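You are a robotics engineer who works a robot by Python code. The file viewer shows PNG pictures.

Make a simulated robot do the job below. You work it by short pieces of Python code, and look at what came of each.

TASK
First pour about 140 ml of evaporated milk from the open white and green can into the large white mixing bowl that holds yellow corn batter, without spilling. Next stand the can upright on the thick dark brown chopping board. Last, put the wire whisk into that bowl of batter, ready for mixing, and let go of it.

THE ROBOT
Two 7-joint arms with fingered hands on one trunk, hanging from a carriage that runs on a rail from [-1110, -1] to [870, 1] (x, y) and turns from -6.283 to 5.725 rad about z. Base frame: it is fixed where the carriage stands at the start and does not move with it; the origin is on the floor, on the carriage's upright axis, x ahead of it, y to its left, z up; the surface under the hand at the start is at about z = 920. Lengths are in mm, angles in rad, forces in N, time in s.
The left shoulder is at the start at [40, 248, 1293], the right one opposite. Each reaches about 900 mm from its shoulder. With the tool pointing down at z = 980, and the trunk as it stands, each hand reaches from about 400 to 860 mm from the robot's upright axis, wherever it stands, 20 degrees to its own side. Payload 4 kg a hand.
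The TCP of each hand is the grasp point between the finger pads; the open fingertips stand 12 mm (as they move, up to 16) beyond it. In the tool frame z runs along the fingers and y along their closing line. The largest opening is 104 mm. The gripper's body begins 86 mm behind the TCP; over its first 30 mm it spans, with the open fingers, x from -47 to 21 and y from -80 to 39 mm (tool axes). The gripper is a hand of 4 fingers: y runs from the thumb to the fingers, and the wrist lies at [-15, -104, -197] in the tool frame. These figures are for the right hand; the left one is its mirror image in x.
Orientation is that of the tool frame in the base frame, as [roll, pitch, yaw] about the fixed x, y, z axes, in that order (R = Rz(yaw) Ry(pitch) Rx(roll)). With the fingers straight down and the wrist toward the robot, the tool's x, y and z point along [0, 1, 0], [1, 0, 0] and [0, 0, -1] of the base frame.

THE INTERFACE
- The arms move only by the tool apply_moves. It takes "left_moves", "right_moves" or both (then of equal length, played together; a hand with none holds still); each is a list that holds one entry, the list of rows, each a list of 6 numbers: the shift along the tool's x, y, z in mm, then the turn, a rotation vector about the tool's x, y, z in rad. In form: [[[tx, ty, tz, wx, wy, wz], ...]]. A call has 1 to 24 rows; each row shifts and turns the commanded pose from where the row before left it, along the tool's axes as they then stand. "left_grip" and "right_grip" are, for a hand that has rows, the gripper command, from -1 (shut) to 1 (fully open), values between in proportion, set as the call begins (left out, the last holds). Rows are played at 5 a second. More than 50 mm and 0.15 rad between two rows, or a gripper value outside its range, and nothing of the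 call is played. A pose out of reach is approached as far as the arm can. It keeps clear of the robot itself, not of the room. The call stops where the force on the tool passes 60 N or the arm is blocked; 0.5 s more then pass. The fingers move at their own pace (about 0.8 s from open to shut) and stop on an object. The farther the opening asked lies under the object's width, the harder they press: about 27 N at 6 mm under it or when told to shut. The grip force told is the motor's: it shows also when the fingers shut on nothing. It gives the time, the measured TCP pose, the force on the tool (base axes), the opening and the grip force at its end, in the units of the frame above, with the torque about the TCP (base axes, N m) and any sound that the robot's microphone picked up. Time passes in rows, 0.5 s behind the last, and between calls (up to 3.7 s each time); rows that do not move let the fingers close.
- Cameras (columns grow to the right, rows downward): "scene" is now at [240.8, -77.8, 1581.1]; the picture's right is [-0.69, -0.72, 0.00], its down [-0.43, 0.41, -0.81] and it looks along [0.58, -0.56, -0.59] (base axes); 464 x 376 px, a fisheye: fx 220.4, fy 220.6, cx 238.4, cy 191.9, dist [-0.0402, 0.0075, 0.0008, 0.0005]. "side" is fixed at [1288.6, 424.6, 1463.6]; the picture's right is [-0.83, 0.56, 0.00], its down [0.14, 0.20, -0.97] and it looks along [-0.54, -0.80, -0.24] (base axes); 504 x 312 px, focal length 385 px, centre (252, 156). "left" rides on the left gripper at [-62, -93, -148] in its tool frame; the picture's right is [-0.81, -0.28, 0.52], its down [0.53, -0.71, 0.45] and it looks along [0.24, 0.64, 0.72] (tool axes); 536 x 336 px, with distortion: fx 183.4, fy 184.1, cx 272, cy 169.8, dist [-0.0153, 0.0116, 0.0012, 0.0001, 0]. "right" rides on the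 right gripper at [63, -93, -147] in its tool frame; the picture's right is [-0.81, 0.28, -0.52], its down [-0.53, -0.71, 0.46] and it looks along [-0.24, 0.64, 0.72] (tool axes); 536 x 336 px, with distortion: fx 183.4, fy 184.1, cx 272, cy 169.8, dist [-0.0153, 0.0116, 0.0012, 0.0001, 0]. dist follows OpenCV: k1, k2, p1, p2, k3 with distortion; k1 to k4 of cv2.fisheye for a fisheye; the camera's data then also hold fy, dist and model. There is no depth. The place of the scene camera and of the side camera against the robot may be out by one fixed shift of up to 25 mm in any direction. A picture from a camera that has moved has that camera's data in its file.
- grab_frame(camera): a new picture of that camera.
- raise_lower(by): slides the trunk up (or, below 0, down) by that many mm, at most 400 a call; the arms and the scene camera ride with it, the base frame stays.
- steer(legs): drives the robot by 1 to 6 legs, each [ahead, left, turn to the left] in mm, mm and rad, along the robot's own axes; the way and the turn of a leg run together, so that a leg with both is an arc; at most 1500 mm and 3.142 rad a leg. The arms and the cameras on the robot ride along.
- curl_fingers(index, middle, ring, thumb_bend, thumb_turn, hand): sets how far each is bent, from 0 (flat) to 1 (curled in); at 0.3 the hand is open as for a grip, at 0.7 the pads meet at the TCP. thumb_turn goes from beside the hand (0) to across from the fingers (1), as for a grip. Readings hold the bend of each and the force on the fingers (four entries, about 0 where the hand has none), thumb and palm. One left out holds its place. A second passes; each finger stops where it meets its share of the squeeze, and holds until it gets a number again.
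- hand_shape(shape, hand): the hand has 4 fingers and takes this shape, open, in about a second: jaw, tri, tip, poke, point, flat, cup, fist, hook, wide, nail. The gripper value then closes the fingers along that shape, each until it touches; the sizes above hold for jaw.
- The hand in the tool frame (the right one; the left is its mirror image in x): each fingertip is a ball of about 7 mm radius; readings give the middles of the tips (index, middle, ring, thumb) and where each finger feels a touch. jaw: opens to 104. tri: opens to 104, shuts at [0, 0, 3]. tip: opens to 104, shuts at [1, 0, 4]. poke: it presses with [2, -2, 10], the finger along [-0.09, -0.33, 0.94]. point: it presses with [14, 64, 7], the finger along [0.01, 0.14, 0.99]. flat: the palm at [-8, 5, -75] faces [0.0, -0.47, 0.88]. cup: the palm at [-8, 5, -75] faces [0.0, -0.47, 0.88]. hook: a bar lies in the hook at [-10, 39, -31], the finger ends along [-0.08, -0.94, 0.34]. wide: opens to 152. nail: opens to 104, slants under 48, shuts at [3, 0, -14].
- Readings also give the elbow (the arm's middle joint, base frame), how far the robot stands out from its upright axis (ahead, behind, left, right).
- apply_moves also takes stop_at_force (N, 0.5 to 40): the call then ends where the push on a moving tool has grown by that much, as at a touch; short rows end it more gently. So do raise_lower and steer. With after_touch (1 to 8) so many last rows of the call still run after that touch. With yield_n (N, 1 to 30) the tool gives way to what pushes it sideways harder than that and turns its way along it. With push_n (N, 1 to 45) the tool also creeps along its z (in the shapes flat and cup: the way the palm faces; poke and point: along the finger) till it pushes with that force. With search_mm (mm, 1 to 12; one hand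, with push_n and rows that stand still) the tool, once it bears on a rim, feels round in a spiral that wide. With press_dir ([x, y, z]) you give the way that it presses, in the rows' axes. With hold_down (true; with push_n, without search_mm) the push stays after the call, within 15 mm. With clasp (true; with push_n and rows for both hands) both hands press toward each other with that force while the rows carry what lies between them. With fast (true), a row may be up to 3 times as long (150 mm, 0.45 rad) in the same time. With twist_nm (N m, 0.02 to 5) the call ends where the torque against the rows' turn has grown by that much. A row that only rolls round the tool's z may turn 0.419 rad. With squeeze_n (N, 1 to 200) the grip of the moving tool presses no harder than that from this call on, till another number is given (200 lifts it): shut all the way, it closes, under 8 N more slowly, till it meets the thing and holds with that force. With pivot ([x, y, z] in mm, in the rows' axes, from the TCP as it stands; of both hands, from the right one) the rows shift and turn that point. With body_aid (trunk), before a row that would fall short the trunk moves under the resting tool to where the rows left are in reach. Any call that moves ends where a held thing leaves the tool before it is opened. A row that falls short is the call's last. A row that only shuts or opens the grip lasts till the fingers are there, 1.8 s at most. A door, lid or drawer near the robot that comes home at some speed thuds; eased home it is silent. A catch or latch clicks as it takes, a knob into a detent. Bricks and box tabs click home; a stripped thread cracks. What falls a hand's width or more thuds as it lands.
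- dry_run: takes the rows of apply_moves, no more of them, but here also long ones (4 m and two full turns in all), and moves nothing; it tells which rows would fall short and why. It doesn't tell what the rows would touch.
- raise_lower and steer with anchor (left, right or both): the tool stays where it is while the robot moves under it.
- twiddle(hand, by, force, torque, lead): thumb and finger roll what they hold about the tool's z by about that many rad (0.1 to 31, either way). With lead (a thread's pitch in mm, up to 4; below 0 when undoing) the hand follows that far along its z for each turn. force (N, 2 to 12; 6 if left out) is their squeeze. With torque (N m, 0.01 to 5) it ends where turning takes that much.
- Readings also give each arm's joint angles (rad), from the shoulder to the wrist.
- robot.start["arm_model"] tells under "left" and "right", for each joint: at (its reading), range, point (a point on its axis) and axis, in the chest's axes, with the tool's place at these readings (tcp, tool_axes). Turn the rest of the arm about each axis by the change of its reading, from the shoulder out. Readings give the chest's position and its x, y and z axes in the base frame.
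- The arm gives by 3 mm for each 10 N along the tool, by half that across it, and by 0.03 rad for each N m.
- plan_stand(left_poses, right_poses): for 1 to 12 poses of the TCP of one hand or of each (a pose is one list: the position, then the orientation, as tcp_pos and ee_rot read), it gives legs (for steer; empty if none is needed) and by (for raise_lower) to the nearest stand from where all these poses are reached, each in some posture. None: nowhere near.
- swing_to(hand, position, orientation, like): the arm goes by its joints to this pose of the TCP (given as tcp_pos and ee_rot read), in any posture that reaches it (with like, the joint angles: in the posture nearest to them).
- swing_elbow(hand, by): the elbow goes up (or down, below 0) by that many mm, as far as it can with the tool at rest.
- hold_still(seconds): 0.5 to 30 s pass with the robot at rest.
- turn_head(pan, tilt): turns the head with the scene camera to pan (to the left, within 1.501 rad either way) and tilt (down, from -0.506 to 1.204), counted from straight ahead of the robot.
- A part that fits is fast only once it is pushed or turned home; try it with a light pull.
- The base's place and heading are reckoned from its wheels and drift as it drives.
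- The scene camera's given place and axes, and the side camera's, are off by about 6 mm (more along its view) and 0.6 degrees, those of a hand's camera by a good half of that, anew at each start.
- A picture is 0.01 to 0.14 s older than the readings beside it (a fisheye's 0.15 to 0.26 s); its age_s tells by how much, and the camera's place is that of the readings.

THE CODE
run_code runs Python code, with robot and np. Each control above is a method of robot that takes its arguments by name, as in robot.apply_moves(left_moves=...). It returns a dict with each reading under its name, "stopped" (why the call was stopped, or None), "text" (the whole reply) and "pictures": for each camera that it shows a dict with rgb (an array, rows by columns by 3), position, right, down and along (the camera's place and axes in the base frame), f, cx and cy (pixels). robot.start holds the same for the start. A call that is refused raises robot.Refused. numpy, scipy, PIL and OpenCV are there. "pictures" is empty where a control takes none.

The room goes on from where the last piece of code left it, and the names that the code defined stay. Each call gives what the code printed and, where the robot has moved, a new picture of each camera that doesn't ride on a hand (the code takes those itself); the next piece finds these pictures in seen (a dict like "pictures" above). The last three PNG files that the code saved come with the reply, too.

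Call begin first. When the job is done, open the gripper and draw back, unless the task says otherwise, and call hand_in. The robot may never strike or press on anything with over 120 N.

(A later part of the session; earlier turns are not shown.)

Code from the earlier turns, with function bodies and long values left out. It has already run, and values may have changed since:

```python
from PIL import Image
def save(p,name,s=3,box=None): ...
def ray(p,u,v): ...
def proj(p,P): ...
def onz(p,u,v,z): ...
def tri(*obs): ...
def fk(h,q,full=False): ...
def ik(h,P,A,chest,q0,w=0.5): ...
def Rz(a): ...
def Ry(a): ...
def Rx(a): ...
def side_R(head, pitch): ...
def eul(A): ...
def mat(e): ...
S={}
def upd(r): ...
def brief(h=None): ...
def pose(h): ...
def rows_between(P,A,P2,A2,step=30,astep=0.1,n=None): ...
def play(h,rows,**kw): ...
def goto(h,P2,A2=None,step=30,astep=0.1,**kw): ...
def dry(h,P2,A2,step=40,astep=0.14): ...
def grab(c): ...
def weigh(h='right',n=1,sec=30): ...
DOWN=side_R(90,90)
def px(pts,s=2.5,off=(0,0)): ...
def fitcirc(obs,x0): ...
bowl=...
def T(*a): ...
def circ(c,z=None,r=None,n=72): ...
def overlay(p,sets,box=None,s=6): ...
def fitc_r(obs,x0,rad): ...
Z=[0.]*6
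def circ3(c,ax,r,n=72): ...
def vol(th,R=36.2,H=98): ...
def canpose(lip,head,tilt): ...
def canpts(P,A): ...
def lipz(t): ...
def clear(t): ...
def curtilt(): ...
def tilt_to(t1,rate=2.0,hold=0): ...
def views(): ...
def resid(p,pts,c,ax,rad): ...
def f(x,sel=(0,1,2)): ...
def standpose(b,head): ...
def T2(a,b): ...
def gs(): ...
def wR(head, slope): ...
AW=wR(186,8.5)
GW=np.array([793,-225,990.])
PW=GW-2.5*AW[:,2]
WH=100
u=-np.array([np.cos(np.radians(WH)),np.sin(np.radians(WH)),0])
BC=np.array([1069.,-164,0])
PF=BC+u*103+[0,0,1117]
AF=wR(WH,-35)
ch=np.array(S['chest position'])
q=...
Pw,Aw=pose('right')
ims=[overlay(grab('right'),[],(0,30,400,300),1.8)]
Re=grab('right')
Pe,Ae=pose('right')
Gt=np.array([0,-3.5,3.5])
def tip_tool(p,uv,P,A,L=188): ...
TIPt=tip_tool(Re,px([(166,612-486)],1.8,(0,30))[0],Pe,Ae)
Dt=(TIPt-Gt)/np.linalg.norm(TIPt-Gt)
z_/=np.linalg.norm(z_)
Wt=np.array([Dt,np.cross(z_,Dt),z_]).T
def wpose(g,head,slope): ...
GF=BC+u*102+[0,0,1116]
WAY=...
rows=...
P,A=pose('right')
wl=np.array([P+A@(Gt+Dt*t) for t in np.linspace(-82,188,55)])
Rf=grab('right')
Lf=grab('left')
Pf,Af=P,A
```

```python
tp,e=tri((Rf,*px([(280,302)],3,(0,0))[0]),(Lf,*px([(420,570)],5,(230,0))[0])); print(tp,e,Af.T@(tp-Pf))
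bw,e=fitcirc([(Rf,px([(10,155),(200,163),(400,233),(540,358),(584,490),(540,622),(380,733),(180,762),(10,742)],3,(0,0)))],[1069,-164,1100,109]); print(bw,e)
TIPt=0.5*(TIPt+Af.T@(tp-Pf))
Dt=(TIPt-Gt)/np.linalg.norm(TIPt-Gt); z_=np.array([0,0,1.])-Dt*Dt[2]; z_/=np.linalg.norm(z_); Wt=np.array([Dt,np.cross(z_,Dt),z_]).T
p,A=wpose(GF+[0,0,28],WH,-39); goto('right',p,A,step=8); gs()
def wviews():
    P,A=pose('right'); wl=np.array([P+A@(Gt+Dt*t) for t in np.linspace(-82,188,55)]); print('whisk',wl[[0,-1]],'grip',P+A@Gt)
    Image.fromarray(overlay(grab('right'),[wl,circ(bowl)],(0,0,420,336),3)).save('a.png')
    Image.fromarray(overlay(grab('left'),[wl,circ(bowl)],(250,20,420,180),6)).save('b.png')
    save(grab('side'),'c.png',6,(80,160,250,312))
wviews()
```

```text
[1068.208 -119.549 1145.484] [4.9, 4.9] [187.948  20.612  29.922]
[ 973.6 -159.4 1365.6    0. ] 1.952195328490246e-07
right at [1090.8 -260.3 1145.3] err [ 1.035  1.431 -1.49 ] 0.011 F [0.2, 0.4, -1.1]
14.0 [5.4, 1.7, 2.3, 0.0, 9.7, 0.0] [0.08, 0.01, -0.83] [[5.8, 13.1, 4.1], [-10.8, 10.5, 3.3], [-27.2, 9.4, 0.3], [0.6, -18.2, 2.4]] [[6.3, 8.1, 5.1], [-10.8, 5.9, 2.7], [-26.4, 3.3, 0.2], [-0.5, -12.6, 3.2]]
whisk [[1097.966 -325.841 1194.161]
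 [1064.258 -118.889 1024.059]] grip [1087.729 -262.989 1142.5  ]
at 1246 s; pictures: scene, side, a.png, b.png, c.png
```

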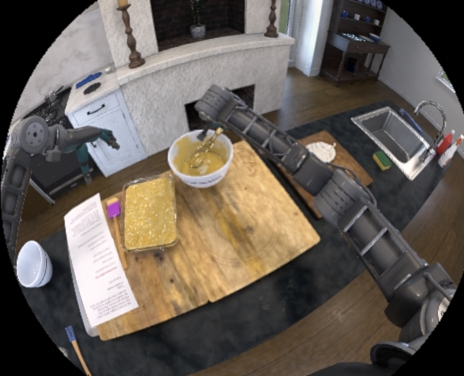

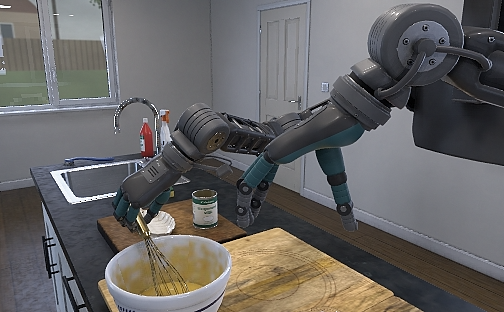

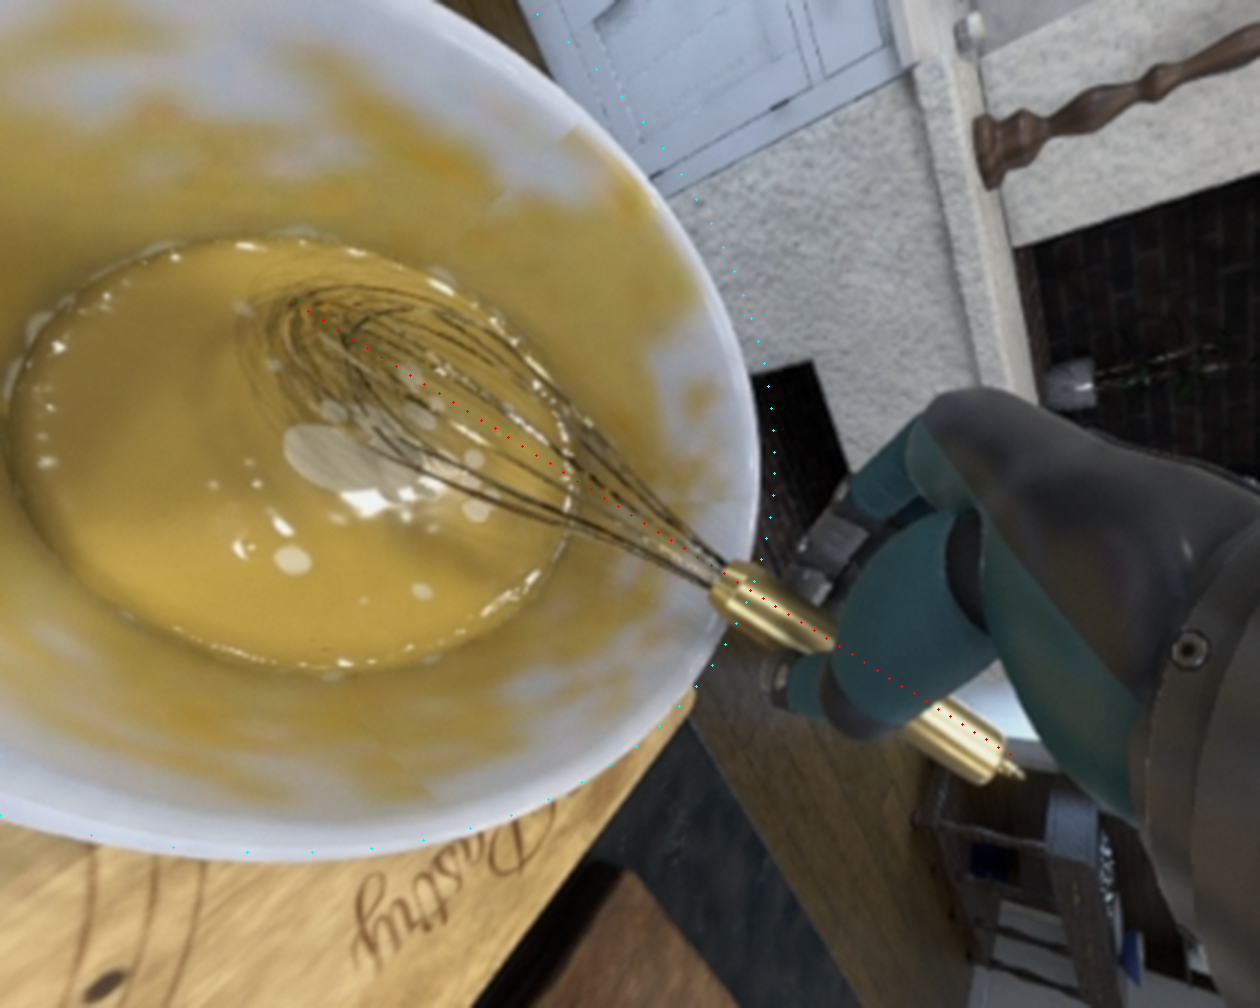

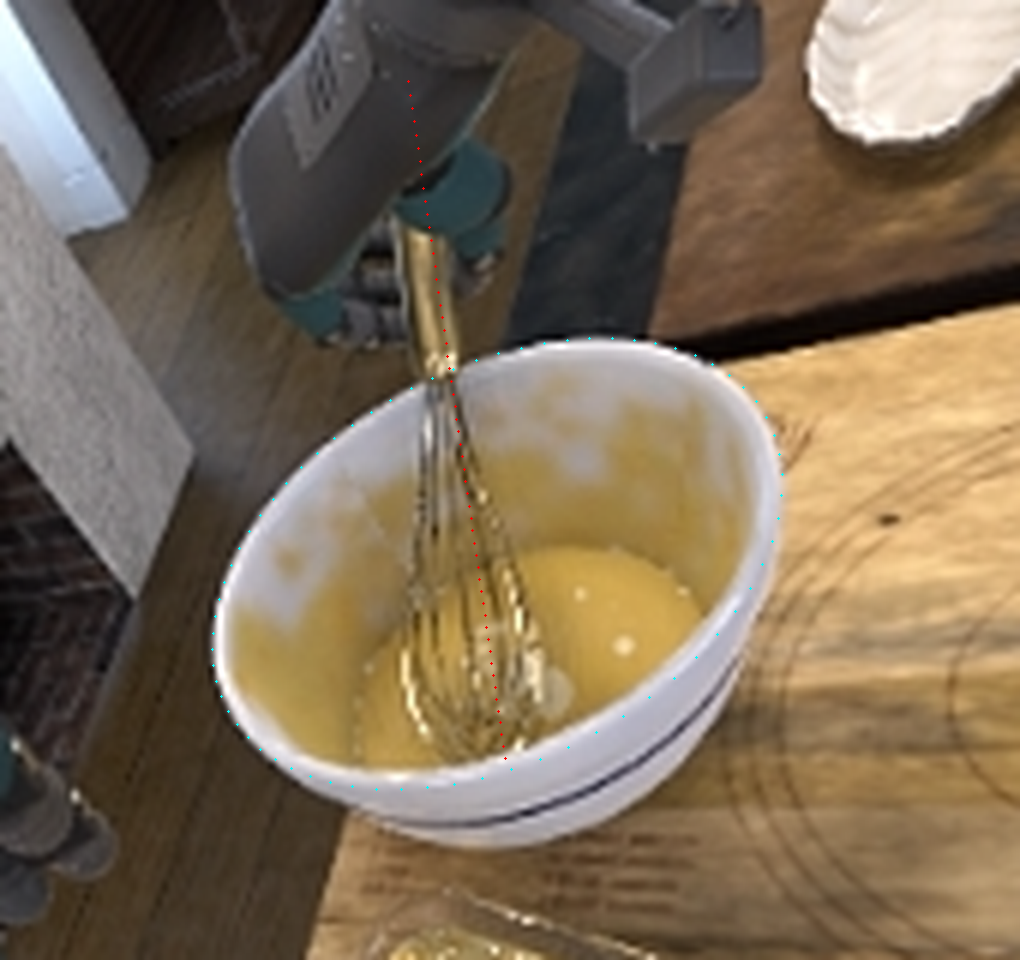

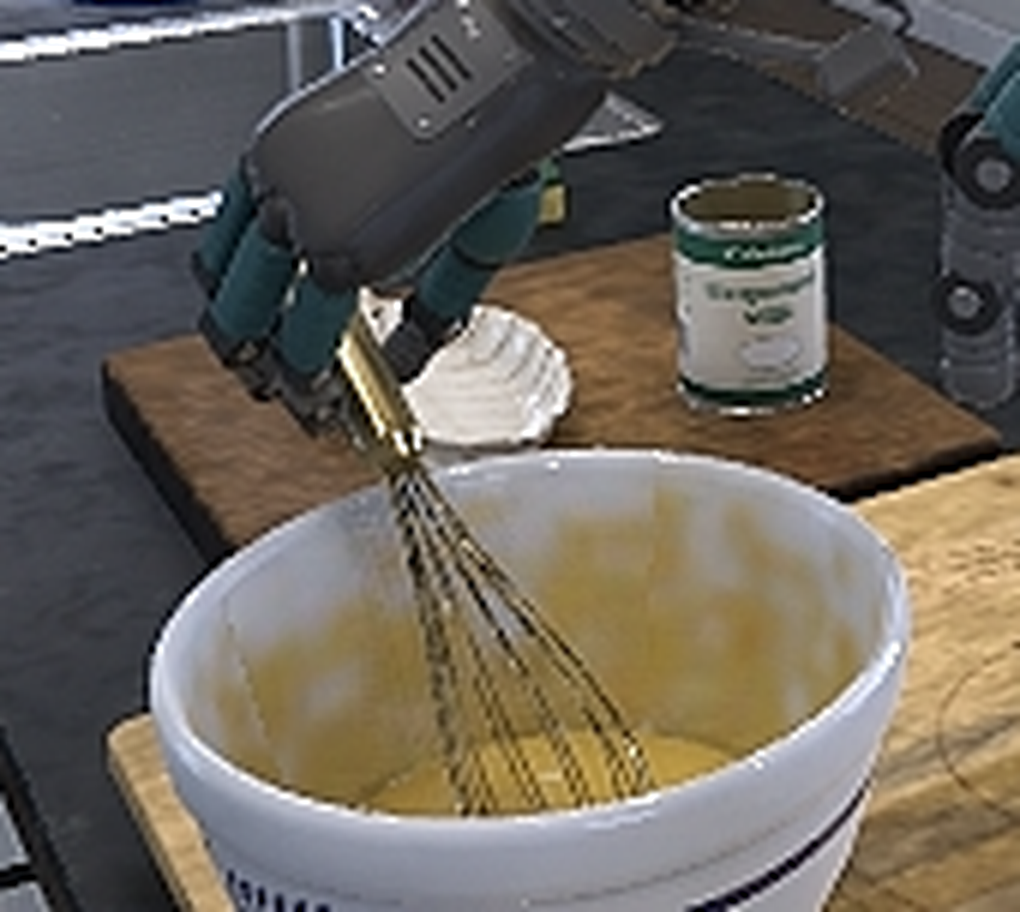

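```python
P,A=pose('right')
goto('right',P+[0,0,-27],A,step=2,stop_at_force=1.5); upd(robot.hold_still(seconds=3)); gs(); wviews()
```

```text
right at [1089.  -262.1 1119.3] err [-1.8 -1.8  1. ] 0.0 F [0.2, -0.4, -0.2]
13.8 [5.5, 1.6, 2.2, 0.1, 9.3, 0.0] [-0.09, 0.05, -0.74] [[5.8, 12.9, 4.2], [-10.8, 10.5, 3.3], [-27.8, 8.1, 0.8], [-0.3, -18.9, 3.2]] [[6.4, 8.0, 4.1], [-10.2, 5.9, 3.2], [-27.5, 3.8, 1.0], [0.0, -14.5, 2.4]]
whisk [[1096.366 -327.641 1168.561]
 [1062.658 -120.689  998.459]] grip [1086.129 -264.789 1116.9  ]
at 1253 s; pictures: scene, side, a.png, b.png, c.png
```

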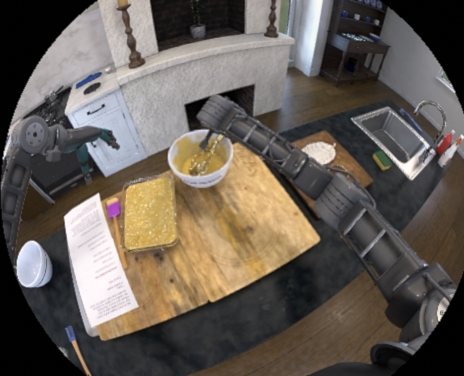

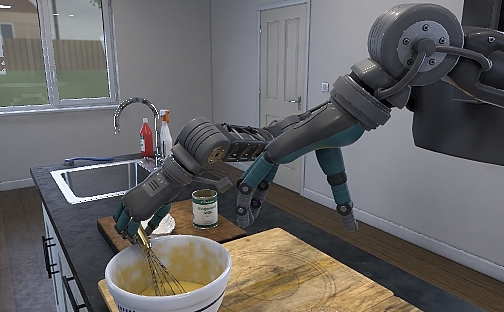

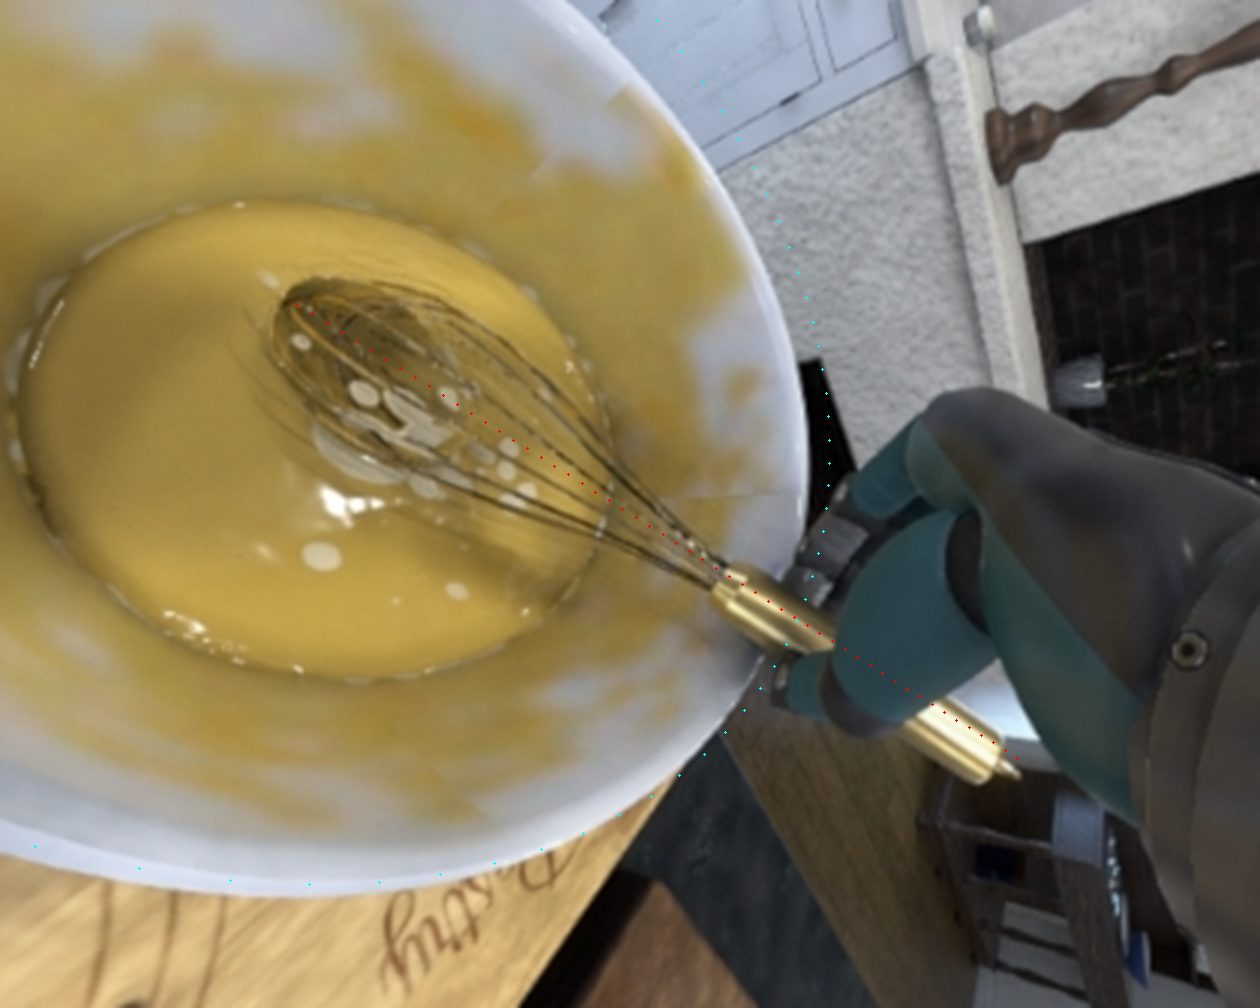

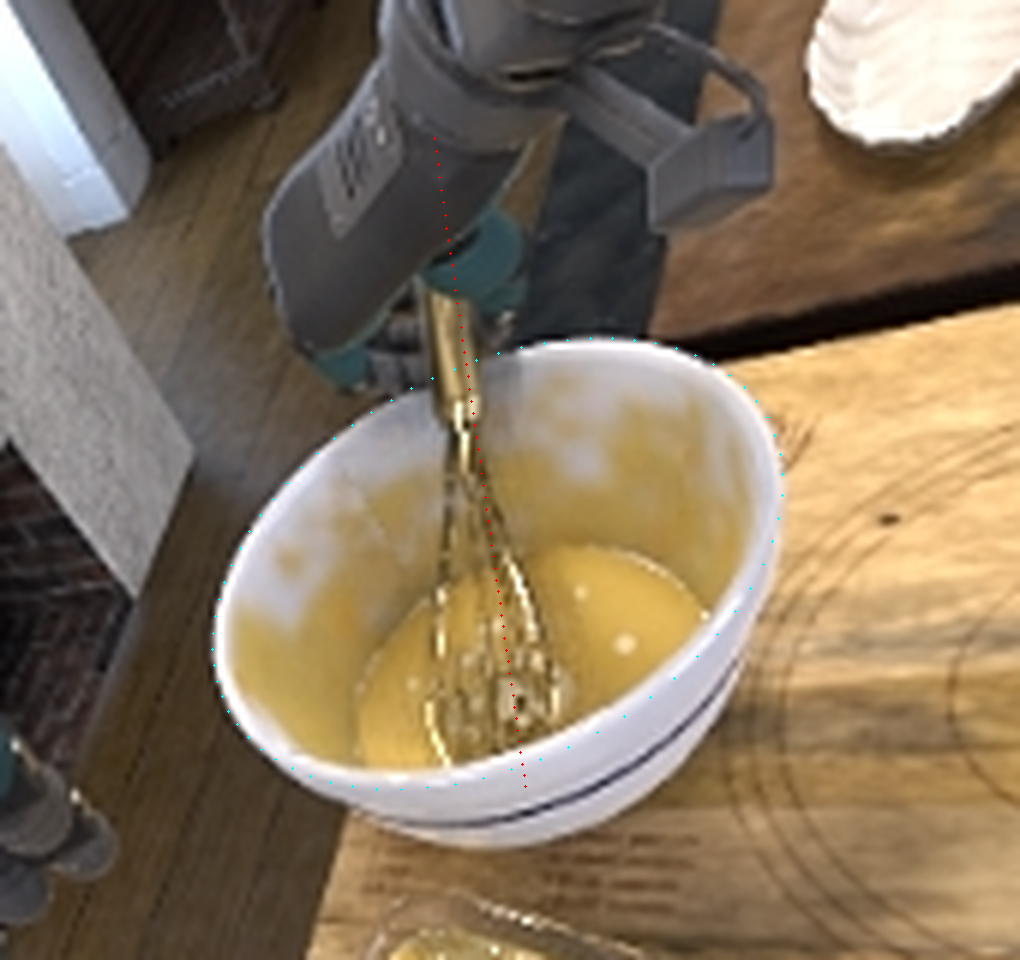

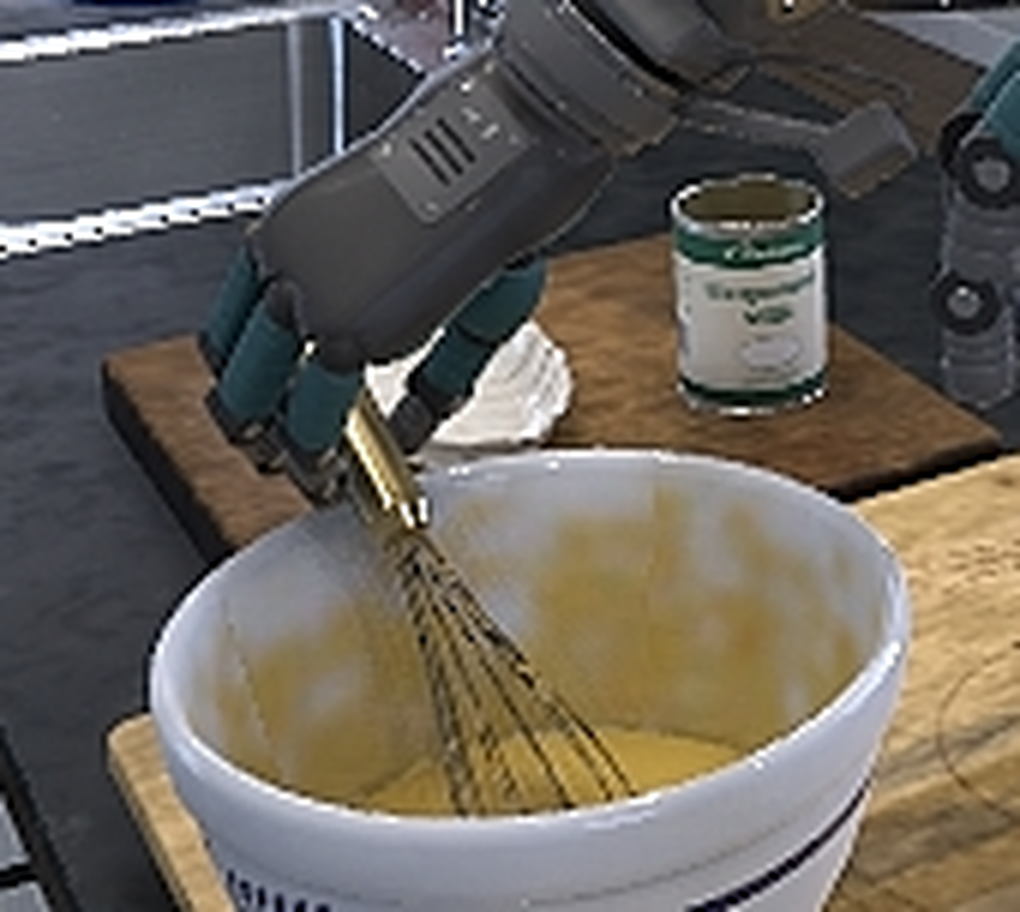

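```python
P,A=pose('right'); dw=A@Dt
goto('right',P+dw*16,A,step=1.0,stop_at_force=1.0); upd(robot.hold_still(seconds=3)); gs(); wviews()
```

```text
STOPPED stopped in row 10 (right hand): the force on the tool changed by as much as was asked; the commanded pose now lies on the row's line, as far along as the tool got
right at [1088.9 -255.  1115.8] err [ 1.698 -5.164  6.18 ] 0.002 F [-0.1, -0.6, 0.1]
13.0 [5.7, 1.5, 2.0, 0.0, 9.3, 0.0] [0.18, -0.43, -0.28] [[5.8, 12.9, 4.2], [-12.0, 11.1, 5.7], [-27.8, 8.1, 0.8], [-0.3, -18.9, 3.2]] [[6.1, 8.1, 4.9], [-10.8, 5.8, 4.3], [-26.8, 4.5, 0.8], [-1.0, -13.4, 2.8]]
whisk [[1096.088 -320.642 1164.521]
 [1062.315 -113.341  994.858]] grip [1085.831 -257.684 1112.994]
at 1262 s; pictures: scene, side, a.png, b.png, c.png
```

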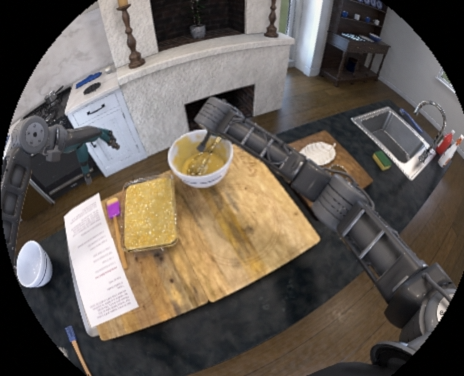

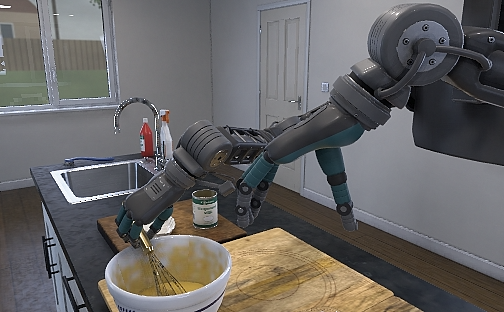

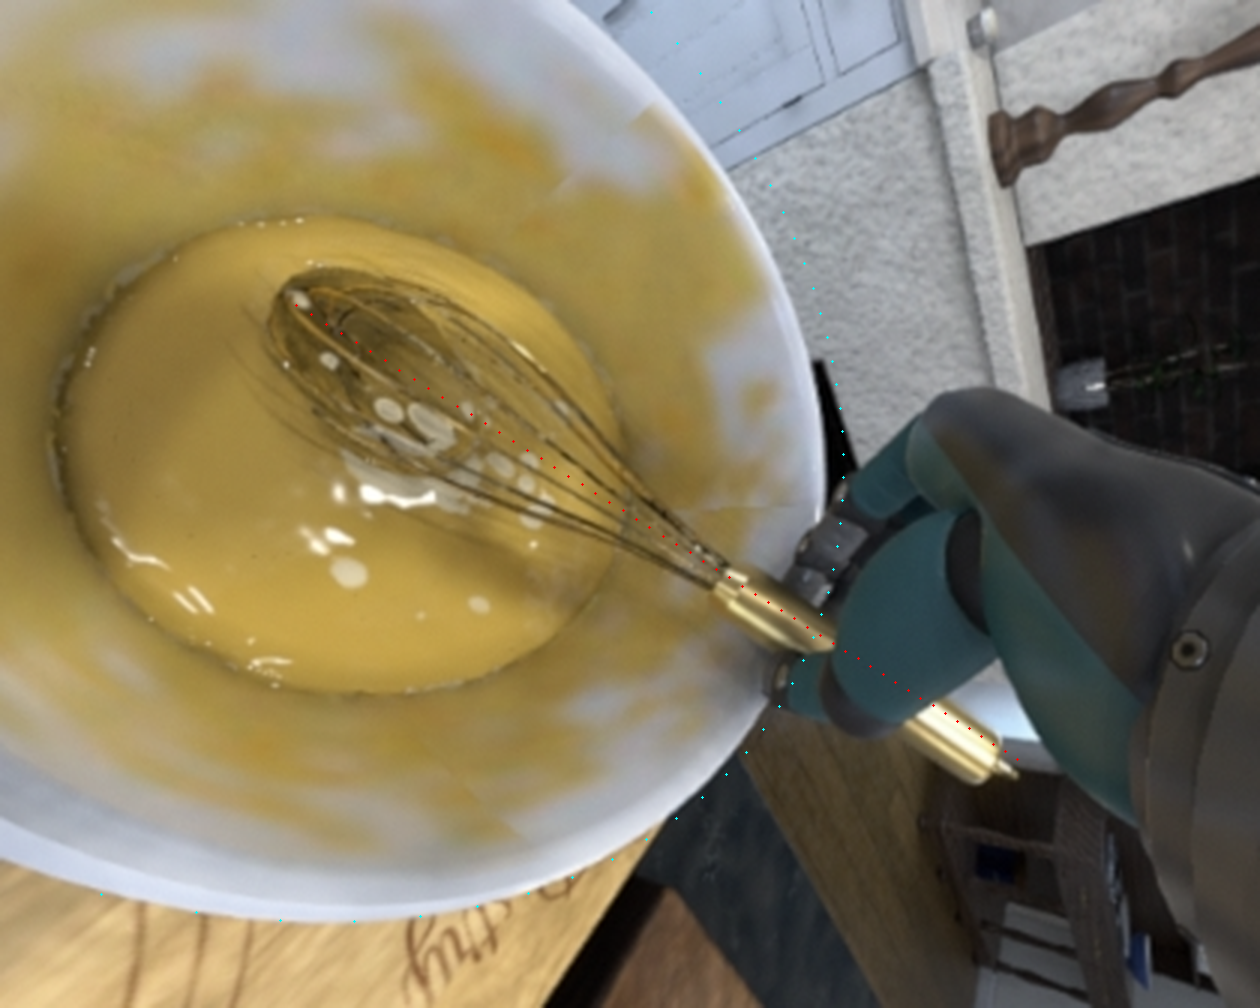

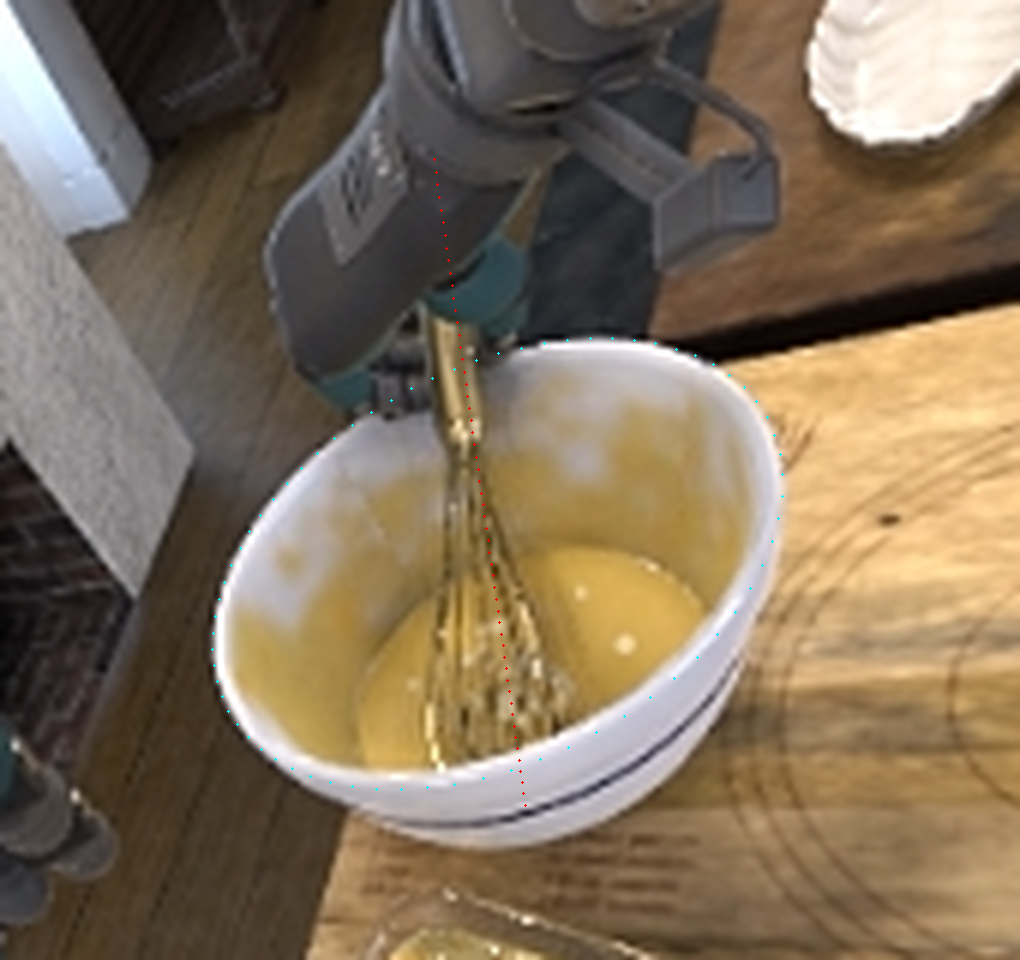

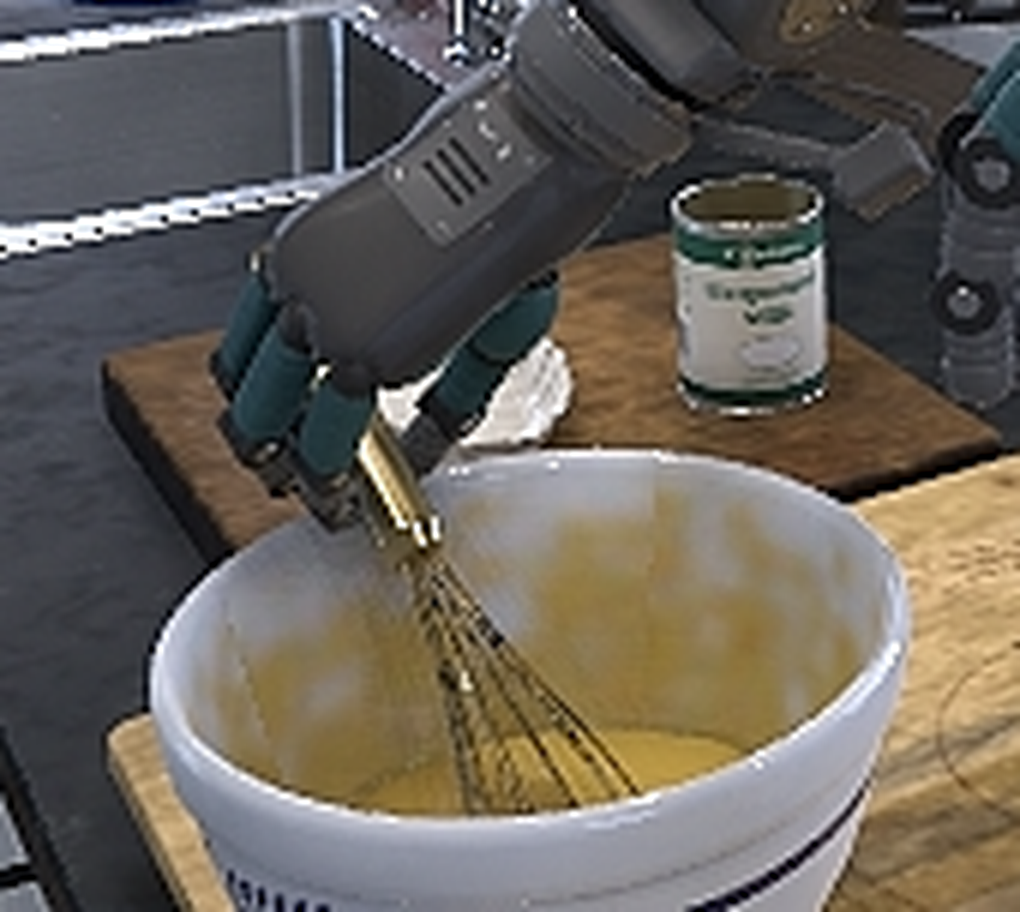

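```python
for g in (-0.64,-0.5,-0.3):
    r=upd(robot.apply_moves(right_moves=[[Z]*6],right_grip=g)); gs(); print([l for l in r['text'].split('\n') if 'sound' in l or 'hear' in l])
wviews()
```

```text
18.6 [0.1, 0.0, 0.0, 0.0, 0.2, 0.0] [-0.09, -0.14, -0.33] [[5.1, 16.9, 3.6], [-11.8, 17.3, 3.9], [-27.3, 18.4, 1.6], [-0.3, -17.9, 3.4]] [[6.1, 8.1, 4.9], [-10.8, 5.8, 4.3], [-26.8, 4.5, 0.8], [-1.0, -13.4, 2.8]]
[]
24.1 [0.0, 0.0, 0.1, 0.0, 0.1, 0.1] [0.24, -0.08, -0.08] [[5.9, 20.1, 4.1], [-10.8, 19.7, 4.4], [-27.7, 21.4, 1.7], [0.0, -21.2, 3.7]] [[6.1, 8.1, 4.9], [-10.8, 5.8, 4.3], [-26.8, 4.5, 0.8], [-1.0, -13.4, 2.8]]
[]
36.5 [0.1, 0.0, 0.1, 0.0, 0.0, 0.1] [-0.14, -0.31, -0.32] [[5.8, 25.3, 3.8], [-11.7, 24.4, 3.4], [-27.7, 25.7, -0.7], [-0.8, -26.2, 3.3]] [[6.1, 8.1, 4.9], [-10.8, 5.8, 4.3], [-26.8, 4.5, 0.8], [-1.0, -13.4, 2.8]]
[]
whisk [[1096.072 -320.333 1164.771]
 [1062.332 -113.405  994.646]] grip [1085.825 -257.488 1113.103]
at 1267 s; pictures: scene, side, a.png, b.png, c.png
```

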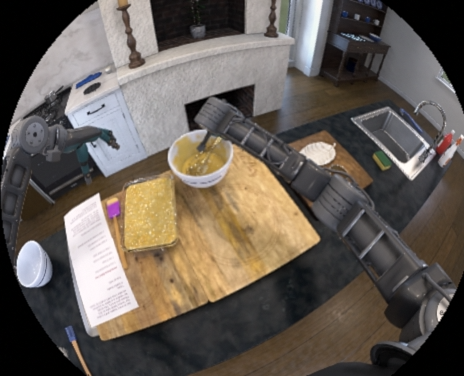

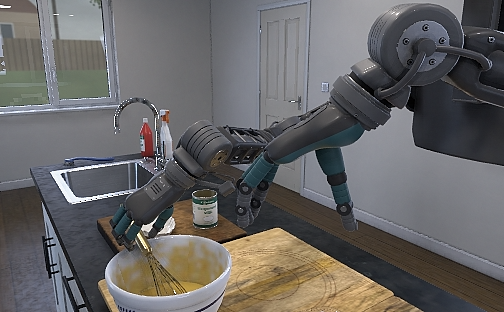

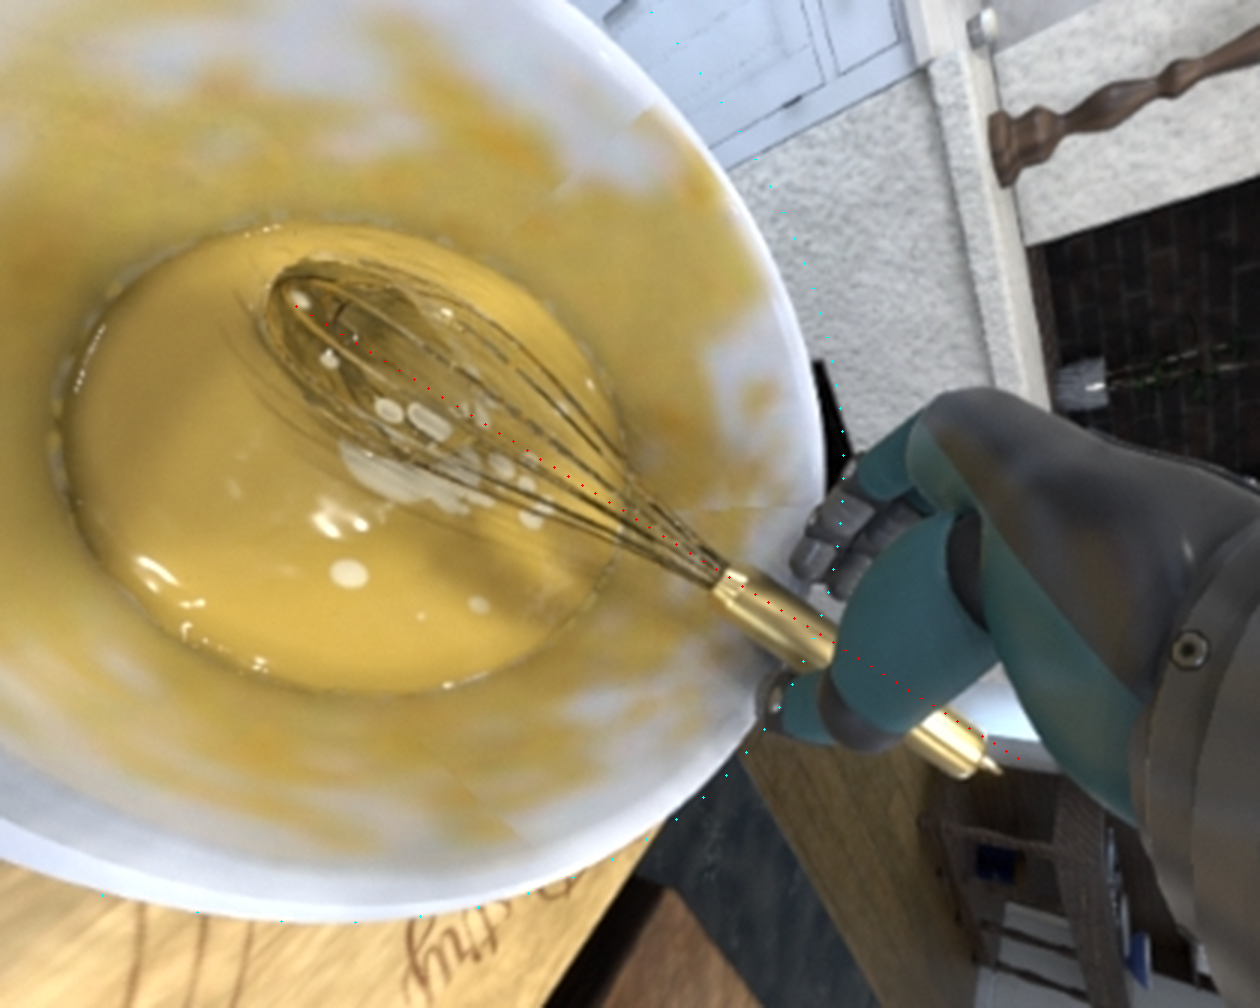

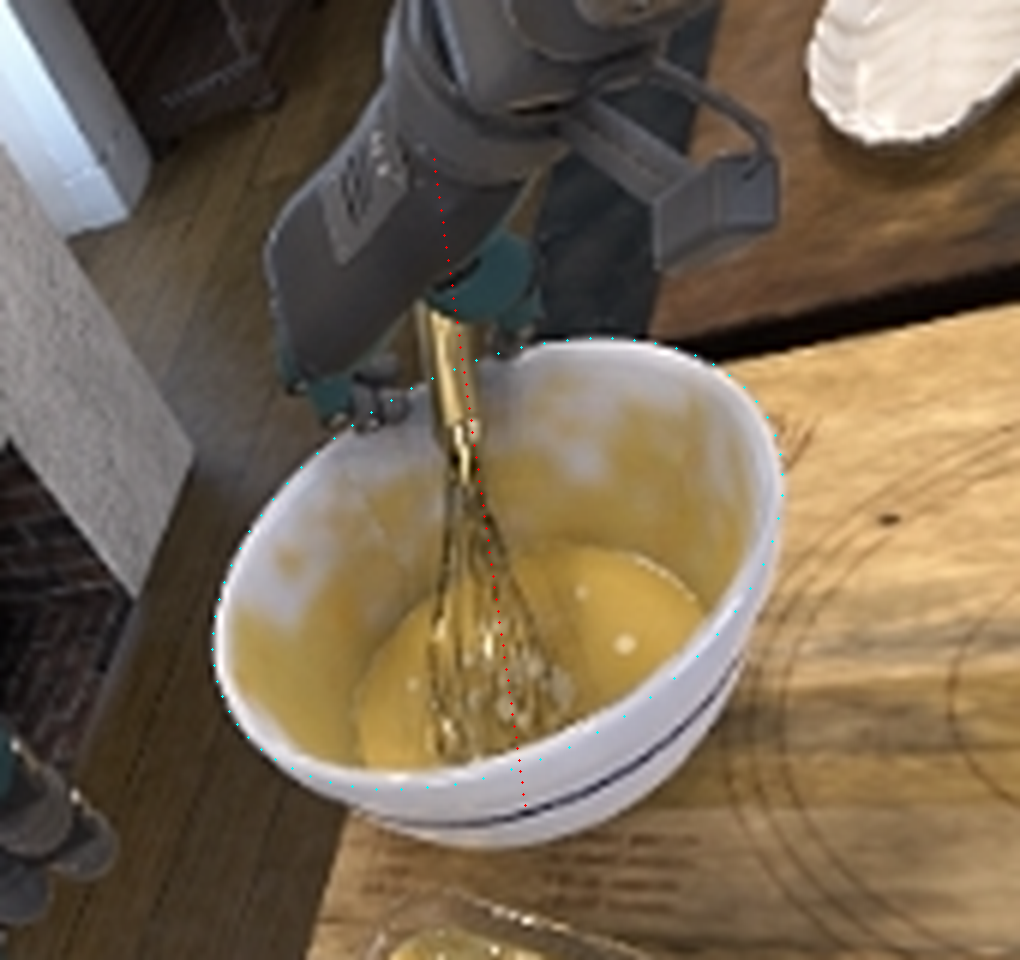

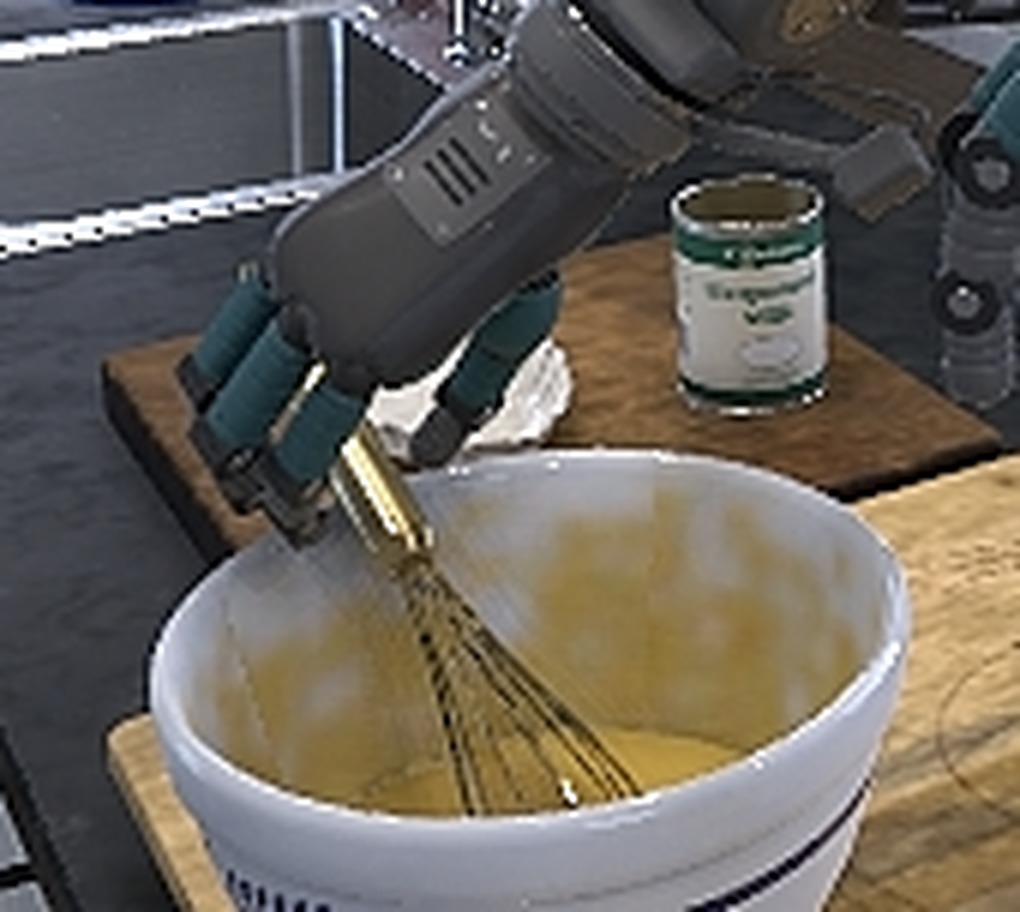

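```python
P,A=pose('right')
goto('right',P-45*A[:,2],A,step=5); print(S['right_finger forces'])
goto('right',P-80*A[:,2]+[0,0,90],A,step=15,right_grip=1,squeeze_n=200)
goto('right',[800,-430,1330],wR(100,0),step=25,astep=0.08)
upd(robot.hold_still(seconds=2)); La1=grab('left')
upd(robot.hold_still(seconds=20)); La2=grab('left')
Image.fromarray(np.hstack([overlay(La1,[circ(bowl)],(250,20,420,180),4.5),overlay(La2,[circ(bowl)],(250,20,420,180),4.5)])).save('a.png')
save(grab('side'),'b.png',5,(60,150,340,312))
save(grab('scene'),'c.png',4,(60,100,420,340))
```

```text
right at [1084.8 -230.2 1153.5] err [-0.178  1.474 -0.803] 0.002 F [0.1, 0.3, 0.2]
[0.0, 0.0, 0.1, 0.1, 0.1, 0.0]
right at [1081.7 -215.5 1273.1] err [-0.228 -1.814 -1.072] 0.002 F [0.3, 0.0, -1.2]
right at [ 799.8 -431.5 1330.6] err [-0.2 -1.5  0.6] 0.005 F [-0.1, 0.0, 0.5]
at 1297 s; pictures: scene, side, a.png, b.png, c.png
```

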